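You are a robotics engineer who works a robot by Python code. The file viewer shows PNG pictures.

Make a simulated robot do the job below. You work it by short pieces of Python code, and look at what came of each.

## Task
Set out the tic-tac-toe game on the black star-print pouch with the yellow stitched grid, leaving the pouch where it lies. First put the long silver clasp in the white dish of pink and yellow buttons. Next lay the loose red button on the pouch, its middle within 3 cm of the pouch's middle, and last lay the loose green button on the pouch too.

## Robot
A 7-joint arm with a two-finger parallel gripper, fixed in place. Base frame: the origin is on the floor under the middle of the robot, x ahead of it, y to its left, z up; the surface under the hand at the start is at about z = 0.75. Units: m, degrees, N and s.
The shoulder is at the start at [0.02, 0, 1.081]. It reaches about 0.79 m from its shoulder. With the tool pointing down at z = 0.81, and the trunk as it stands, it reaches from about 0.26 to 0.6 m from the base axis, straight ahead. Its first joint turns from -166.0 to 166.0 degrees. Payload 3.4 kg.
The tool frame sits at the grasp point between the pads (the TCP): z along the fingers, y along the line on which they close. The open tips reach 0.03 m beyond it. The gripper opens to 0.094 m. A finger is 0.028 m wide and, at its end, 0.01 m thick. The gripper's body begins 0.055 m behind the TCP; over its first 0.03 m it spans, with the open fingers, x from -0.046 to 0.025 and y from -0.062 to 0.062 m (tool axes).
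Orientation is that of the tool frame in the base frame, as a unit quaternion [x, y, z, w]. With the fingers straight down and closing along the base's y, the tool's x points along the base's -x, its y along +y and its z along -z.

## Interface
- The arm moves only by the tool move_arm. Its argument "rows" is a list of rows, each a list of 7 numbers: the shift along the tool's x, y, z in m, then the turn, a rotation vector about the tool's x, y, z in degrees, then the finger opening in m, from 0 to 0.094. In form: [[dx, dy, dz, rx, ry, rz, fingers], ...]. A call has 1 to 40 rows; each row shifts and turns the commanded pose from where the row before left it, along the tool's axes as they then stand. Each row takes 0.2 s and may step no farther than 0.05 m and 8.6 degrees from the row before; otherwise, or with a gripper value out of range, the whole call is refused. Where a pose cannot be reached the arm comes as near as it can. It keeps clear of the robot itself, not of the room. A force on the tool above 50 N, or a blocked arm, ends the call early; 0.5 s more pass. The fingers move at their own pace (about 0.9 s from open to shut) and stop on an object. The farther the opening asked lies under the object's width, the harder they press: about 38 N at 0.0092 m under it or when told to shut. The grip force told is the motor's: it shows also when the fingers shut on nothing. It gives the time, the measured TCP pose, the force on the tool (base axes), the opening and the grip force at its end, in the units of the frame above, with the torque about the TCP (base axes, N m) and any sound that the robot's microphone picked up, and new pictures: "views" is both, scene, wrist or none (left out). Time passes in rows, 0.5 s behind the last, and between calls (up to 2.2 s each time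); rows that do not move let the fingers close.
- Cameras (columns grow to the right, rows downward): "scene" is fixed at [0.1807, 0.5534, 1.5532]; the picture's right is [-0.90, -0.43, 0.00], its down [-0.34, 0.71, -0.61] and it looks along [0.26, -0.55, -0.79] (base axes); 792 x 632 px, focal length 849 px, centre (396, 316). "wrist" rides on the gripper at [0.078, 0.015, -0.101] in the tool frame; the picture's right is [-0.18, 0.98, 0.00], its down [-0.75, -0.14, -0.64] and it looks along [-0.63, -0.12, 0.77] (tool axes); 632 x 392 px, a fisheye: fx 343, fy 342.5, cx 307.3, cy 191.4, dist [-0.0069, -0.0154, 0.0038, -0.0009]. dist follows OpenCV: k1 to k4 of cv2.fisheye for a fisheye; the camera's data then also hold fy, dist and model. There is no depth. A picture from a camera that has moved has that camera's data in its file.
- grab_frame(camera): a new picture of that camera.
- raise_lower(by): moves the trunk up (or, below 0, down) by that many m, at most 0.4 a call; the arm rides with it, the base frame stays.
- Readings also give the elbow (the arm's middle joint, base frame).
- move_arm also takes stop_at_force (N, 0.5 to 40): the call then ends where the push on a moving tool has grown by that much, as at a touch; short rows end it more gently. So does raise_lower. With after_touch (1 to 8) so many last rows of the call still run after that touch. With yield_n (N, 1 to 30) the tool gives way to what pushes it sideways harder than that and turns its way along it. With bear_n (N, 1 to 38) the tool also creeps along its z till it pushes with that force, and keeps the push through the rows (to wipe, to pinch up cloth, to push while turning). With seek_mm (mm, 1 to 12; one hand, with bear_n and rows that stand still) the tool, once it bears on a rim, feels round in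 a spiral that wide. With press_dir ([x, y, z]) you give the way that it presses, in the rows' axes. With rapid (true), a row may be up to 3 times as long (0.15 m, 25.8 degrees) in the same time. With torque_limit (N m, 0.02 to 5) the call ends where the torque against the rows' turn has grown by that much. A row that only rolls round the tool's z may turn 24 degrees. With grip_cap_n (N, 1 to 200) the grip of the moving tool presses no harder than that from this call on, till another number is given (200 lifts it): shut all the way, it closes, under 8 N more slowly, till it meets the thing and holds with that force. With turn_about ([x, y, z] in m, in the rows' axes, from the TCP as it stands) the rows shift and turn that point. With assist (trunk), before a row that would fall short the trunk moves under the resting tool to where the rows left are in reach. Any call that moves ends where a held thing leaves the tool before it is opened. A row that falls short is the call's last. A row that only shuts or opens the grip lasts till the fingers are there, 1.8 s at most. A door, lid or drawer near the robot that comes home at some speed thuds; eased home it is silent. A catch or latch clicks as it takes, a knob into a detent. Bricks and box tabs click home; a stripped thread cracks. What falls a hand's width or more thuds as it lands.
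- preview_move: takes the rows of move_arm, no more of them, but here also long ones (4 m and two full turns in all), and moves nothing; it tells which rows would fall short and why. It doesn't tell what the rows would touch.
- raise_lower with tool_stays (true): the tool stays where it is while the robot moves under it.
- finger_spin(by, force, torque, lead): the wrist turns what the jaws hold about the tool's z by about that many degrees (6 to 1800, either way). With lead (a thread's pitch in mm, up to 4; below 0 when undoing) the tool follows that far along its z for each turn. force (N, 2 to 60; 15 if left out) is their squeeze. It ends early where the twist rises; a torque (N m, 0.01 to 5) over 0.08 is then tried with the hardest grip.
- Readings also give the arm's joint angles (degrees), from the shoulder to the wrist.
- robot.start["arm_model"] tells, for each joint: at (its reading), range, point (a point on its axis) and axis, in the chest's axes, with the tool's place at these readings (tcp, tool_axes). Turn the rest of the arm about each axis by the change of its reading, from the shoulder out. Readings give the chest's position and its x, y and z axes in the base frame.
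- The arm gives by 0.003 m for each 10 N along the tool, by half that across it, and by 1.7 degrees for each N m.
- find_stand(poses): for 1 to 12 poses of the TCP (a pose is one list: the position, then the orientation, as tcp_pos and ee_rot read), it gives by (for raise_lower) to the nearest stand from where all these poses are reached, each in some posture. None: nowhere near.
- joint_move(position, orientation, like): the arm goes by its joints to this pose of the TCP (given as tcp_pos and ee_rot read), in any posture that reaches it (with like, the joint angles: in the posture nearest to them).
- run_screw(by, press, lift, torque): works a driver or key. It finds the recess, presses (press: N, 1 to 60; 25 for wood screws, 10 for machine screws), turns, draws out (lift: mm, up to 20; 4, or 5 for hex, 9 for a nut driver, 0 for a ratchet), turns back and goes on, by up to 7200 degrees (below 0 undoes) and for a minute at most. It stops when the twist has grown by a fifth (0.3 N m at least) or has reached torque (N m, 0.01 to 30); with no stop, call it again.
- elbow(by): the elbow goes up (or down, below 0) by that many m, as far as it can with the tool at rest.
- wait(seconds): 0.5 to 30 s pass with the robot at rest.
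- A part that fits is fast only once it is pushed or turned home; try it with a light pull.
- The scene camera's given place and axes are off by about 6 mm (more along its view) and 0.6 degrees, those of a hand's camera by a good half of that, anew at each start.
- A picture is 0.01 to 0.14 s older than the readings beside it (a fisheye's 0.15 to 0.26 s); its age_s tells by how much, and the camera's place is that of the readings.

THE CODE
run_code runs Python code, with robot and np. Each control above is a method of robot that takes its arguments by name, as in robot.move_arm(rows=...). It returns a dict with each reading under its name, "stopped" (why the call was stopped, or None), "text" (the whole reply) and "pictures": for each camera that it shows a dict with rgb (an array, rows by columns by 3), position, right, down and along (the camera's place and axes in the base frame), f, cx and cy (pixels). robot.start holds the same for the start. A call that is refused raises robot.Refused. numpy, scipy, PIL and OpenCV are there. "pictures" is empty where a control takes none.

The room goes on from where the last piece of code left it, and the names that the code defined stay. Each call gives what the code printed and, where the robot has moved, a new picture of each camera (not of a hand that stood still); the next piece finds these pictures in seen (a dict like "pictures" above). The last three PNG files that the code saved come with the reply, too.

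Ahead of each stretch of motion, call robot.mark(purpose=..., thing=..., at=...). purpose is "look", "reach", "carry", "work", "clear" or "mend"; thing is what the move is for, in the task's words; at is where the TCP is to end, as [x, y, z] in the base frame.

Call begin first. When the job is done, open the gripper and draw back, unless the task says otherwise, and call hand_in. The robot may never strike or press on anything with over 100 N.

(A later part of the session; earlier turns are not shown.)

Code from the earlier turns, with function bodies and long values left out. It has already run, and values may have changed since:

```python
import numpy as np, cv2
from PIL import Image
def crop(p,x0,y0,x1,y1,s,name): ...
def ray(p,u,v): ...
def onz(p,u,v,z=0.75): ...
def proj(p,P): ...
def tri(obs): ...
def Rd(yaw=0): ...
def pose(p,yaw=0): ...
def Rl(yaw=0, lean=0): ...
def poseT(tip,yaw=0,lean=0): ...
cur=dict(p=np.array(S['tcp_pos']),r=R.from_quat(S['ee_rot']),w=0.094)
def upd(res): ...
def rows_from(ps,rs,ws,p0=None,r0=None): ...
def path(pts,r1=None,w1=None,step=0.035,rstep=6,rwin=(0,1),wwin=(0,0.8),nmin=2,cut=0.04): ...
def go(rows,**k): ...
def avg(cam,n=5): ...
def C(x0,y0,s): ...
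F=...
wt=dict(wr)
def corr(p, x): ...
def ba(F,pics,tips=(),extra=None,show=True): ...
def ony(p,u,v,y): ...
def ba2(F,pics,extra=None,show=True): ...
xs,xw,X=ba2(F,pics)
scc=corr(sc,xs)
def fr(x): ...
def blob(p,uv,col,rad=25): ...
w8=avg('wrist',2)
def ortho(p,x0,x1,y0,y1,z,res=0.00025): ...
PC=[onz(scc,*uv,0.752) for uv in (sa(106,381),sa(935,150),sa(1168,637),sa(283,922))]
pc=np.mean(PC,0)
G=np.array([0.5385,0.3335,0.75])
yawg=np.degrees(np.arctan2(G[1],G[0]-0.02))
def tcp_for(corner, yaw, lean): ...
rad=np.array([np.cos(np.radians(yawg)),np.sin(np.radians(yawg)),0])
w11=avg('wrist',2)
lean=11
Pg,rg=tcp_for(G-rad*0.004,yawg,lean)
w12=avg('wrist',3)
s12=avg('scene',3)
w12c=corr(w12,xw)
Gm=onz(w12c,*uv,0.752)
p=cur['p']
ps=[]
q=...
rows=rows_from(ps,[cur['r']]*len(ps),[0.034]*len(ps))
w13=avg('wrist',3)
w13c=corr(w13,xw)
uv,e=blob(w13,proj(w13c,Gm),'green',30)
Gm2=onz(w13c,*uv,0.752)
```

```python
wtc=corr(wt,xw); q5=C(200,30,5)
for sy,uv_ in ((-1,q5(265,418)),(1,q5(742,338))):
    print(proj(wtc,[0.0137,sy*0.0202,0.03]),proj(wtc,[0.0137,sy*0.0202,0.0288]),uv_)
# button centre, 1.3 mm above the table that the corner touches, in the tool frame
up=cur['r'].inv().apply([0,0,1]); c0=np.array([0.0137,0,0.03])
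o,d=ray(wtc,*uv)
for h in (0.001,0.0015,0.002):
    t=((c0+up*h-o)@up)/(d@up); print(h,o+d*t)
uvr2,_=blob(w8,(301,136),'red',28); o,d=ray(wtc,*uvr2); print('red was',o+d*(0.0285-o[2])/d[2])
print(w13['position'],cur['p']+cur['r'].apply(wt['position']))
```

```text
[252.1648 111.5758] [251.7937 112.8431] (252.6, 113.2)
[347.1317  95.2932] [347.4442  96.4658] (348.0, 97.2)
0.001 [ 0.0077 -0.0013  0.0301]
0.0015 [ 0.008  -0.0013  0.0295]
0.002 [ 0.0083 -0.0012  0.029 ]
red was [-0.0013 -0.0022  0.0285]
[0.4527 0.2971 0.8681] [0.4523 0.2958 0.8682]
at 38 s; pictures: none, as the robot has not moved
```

```python
d=cur['r'].inv().apply(rad*0.001)
a=go([[float(d[0]),float(d[1]),float(d[2]),0,0,0,0.034],[0,0,0,0,0,0,0.0]],grip_cap_n=12)
w14=avg('wrist',3); crop(w14,200,30,420,210,5,'a.png')
```

```text
{'stopped': None, 'tcp_pos': [0.5396, 0.3367, 0.7823], 'ee_rot': [-0.282, 0.955, 0.027, 0.09], 'ft_force': [-0.8, -0.5, 0.3], 'width': 0.0169, 'grip_force': 10.8, 'joint angles': [-32.9, 77.2, 2.6, 27.8, 5.7, 64.0, -5.0], 'chest position': [0.0022, 0.0017, 0.9799]}
at 40 s; pictures: scene, wrist, a.png
```

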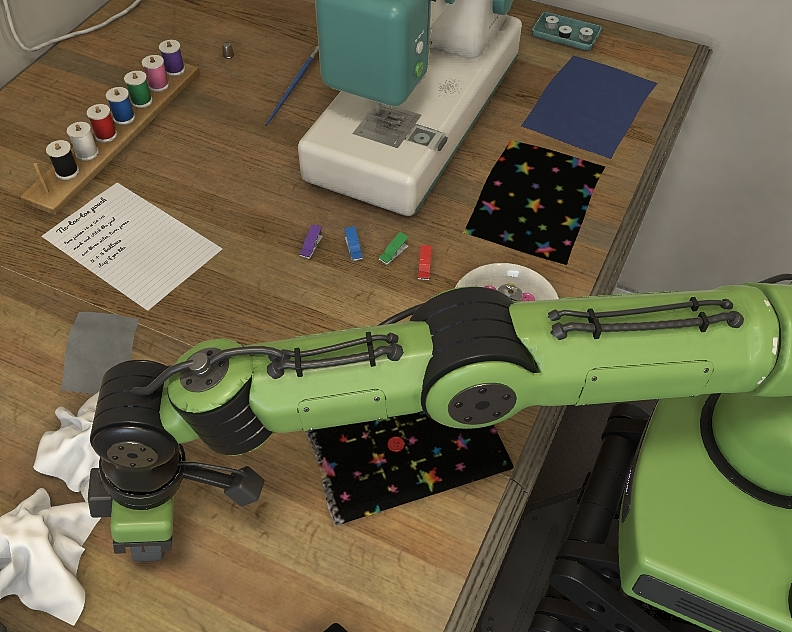

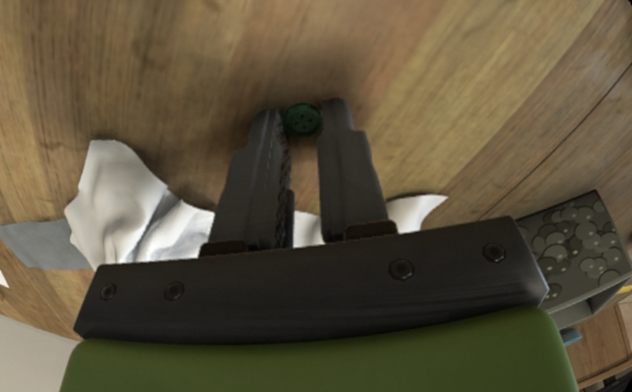

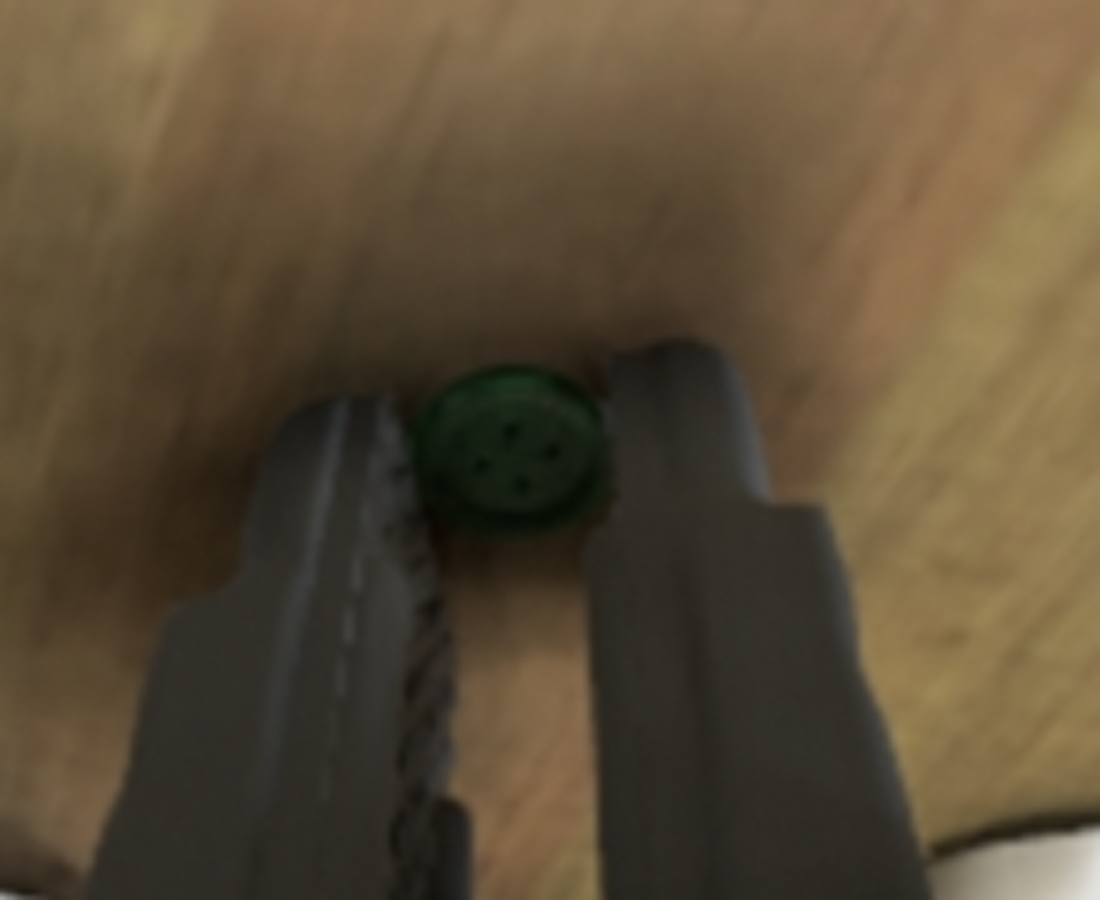

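```python
tg=np.array([0.400,0.1675])
robot.mark(purpose='carry',thing='loose green button',at=[tg[0],tg[1],0.785])
p=cur['p']
rows=path([p-rad*0.004+[0,0,0.035],[tg[0],tg[1],0.818],[tg[0],tg[1],0.792]],rg,0.0,step=0.026,cut=0.03)
print(len(rows),robot.preview_move(rows=rows)['text'])
a=go(rows)
w15=avg('wrist',2); crop(w15,160,0,460,220,4,'a.png')
```

```text
14 every row is in reach
{'stopped': None, 'tcp_pos': [0.4021, 0.1679, 0.7931], 'ee_rot': [-0.282, 0.955, 0.027, 0.09], 'ft_force': [-0.3, -0.2, 0.2], 'width': 0.0169, 'grip_force': 11.1, 'joint angles': [-18.8, 39.2, 5.4, 114.0, 1.5, 16.1, -10.7], 'chest position': [0.0018, 0.0012, 0.9799]}
at 43 s; pictures: scene, wrist, a.png
```

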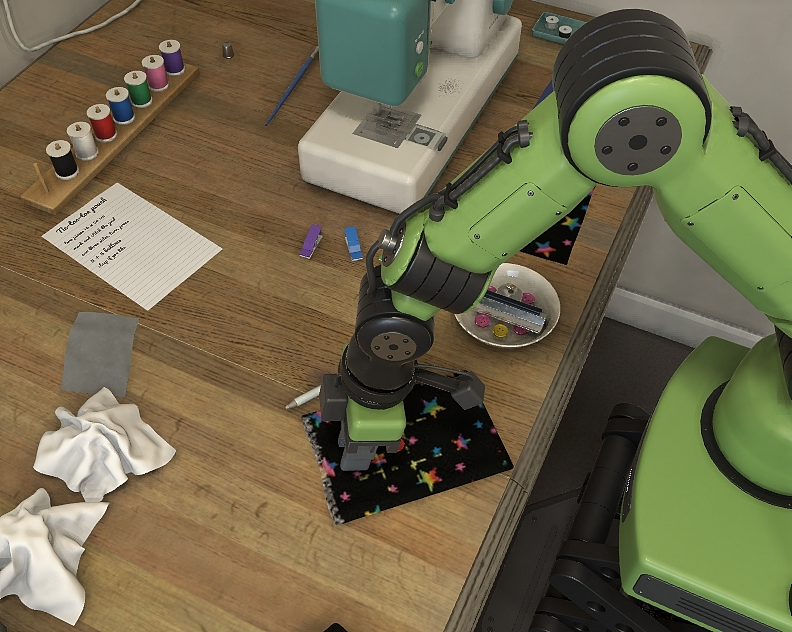

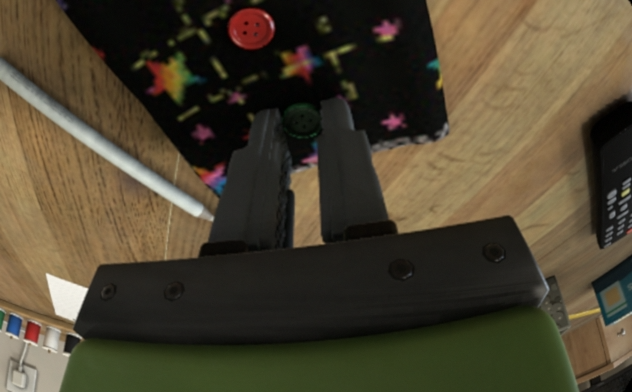

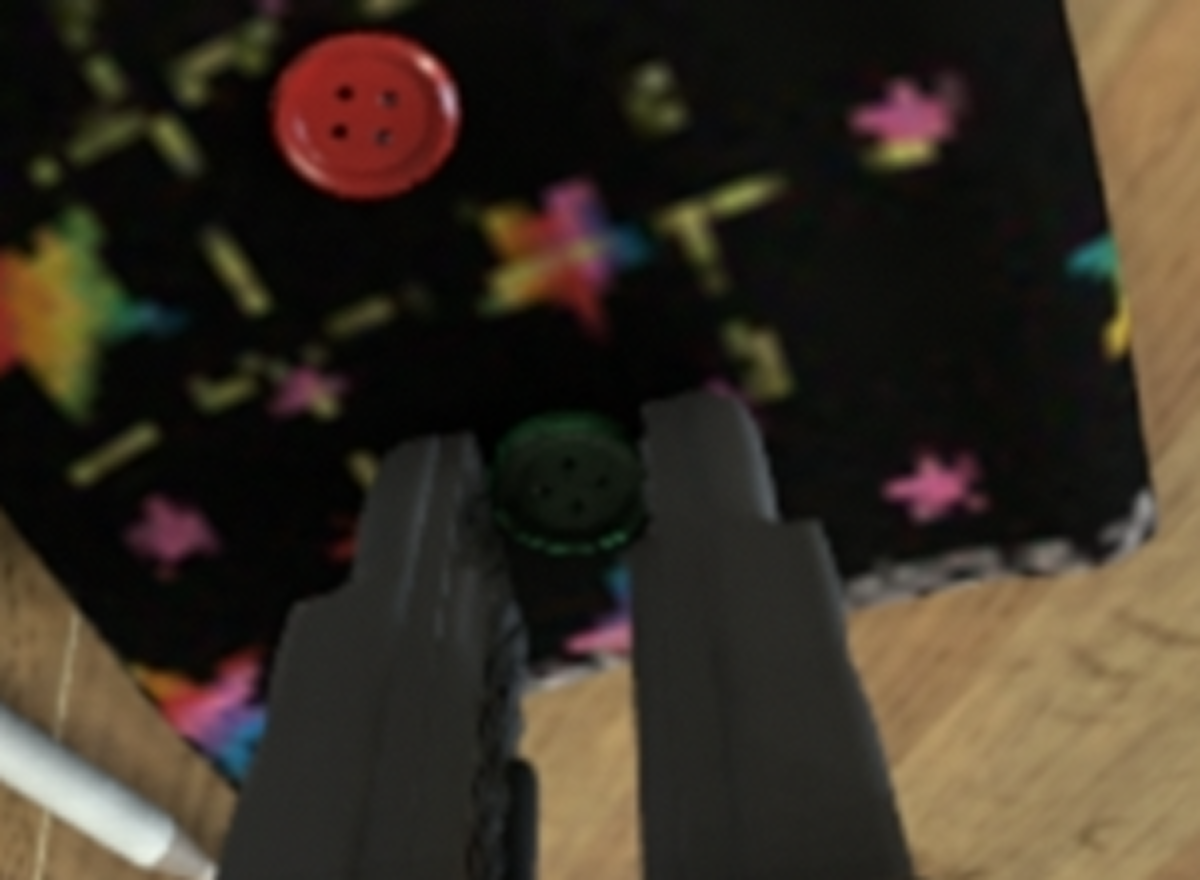

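```python
q=cur['p'].copy(); ps=[]
for dz in [0.002,0.002]+[0.001]*9:
    q=q-[0,0,dz]; ps.append(q)
a=go(rows_from(ps,[cur['r']]*len(ps),[0.0]*len(ps)),stop_at_force=2.0)
```

```text
{'stopped': "stopped in row 8: the force on the tool changed by as much as was asked; the commanded pose now lies on the row's line, as far along as the tool got", 'tcp_pos': [0.4011, 0.167, 0.7831], 'ee_rot': [-0.282, 0.955, 0.027, 0.09], 'ft_force': [0.0, 0.5, 0.5], 'width': 0.0169, 'grip_force': 10.8, 'joint angles': [-18.8, 40.5, 5.3, 114.2, 1.5, 14.7, -10.9], 'chest position': [0.0012, 0.0019, 0.9798]}
at 45 s; pictures: scene, wrist
```

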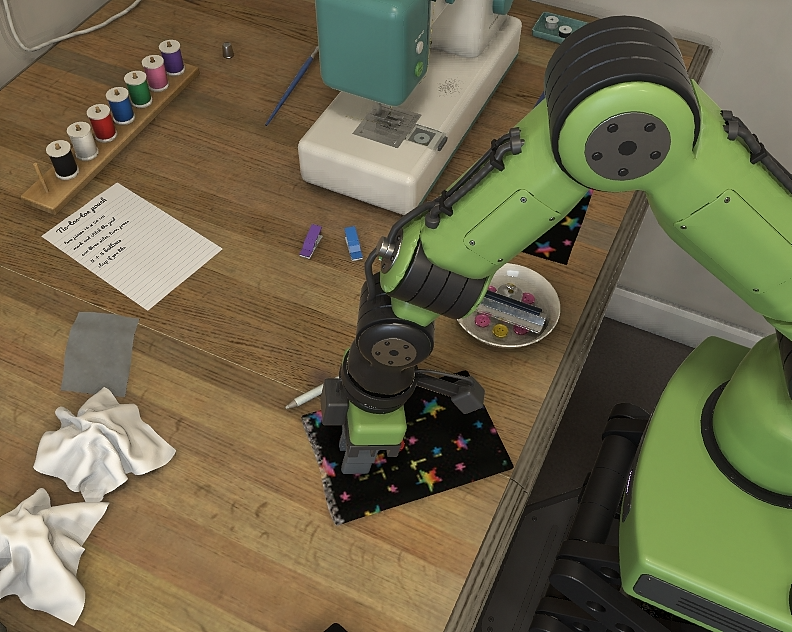

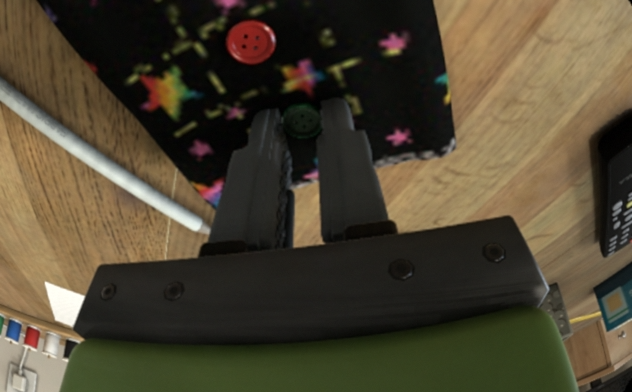

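```python
p=cur['p']; end=[p[0]+0.01,p[1]-0.01,0.94]
robot.mark(purpose='clear',thing='loose green button',at=end)
cur['w']=0.03
rows=[[0,0,-0.0005,0,0,0,0.03]]+path([[p[0],p[1],0.83],end],Rl(yawg,0),0.094,step=0.03,wwin=(0.25,0.9),rwin=(0.25,1))
a=go(rows)
sf=avg('scene',4); wf=avg('wrist',3); sfc=corr(sf,xs); wfc=corr(wf,xw)
im,topx,toxy=ortho(sfc,0.23,0.50,0.0,0.27,0.752); im=im.copy()
for P in PC: cv2.circle(im,topx(P),6,(0,255,255),2)
cv2.circle(im,topx(pc),120,(255,255,255),1)
Image.fromarray(im).save('a.png')
crop(sf,430,240,580,370,6,'b.png')
uv,_=blob(sf,proj(sfc,[0.3735,0.1356,0.754]),'red',11); Rf=onz(sfc,*uv,0.754); print('red',Rf,np.linalg.norm(Rf[:2]-pc[:2]))
print(a['text'])
```

```text
{'stopped': None, 'tcp_pos': [0.4094, 0.1561, 0.9411], 'ee_rot': [-0.283, 0.959, -0.002, 0.003], 'ft_force': [0.4, -0.3, -0.9], 'width': 0.094, 'grip_force': 0.0, 'joint angles': [-19.6, 27.5, 4.1, 93.6, 3.9, 58.4, -13.0], 'chest position': [0.0011, 0.0019, 0.9798]}
red [0.3726 0.1359 0.754 ] 0.010943174394090864
time: 47.8
tcp_pos: [0.4094, 0.1561, 0.9411]
ee_rot: [-0.283, 0.959, -0.002, 0.003]
ft_force: [0.4, -0.3, -0.9]
wrist_torque: [-0.03, 0.01, -0.02]
width: 0.094
grip_force: 0.0
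joint angles: [-19.6, 27.5, 4.1, 93.6, 3.9, 58.4, -13.0]
elbow: [0.1869, 0.0623, 1.2487]
joints allow a turn about the tool's z of: [220.0, -200.0]
trunk travel left (down, up): [-0.1, 0.286]
chest position: [0.0011, 0.0019, 0.9798]
chest axes: [[1.0, 0.0, -0.0013], [0.0, 1.0, -0.0013], [0.0013, 0.0013, 1.0]]
at 48 s; pictures: scene, wrist, a.png, b.png
```

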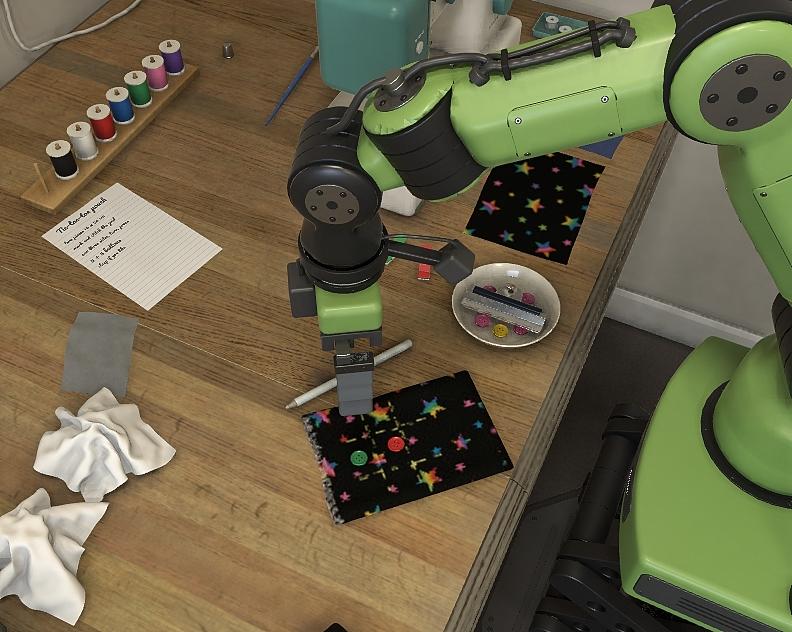

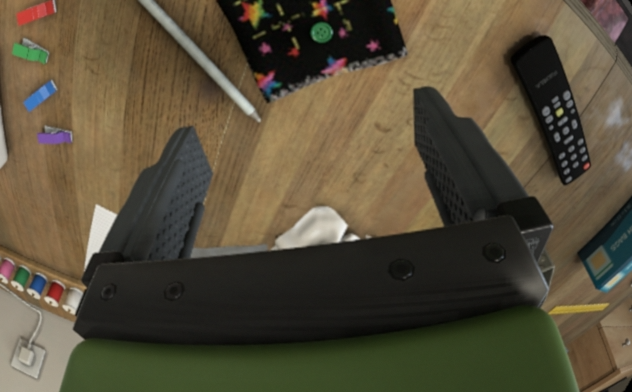

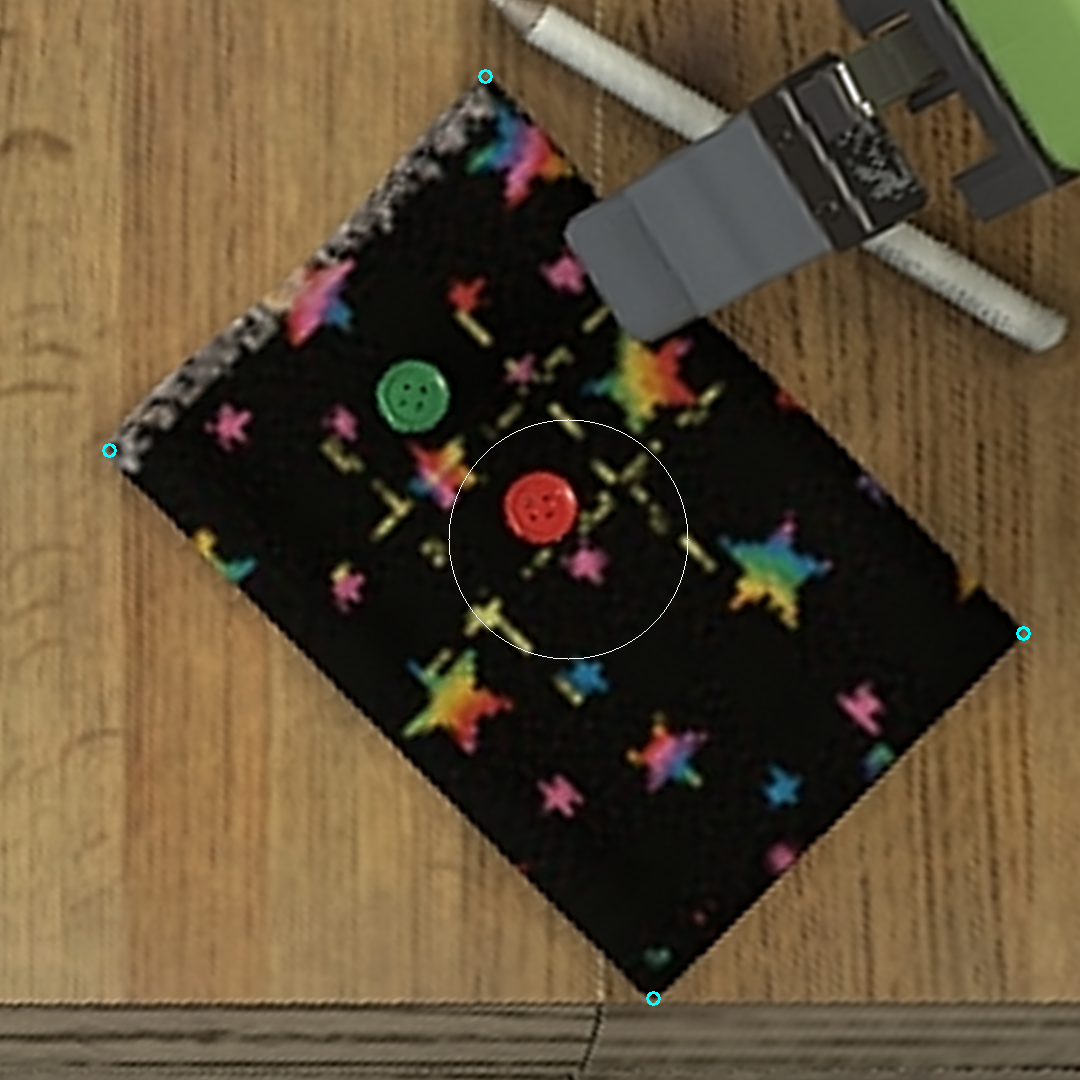

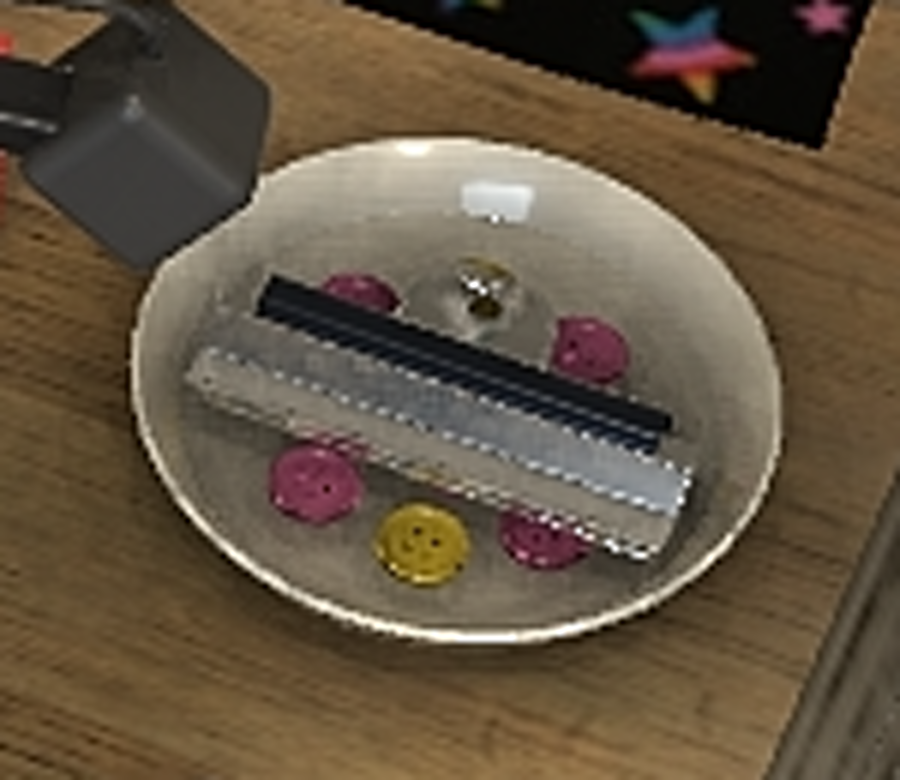

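Request:
hand_in()

```text
Handed in.
```

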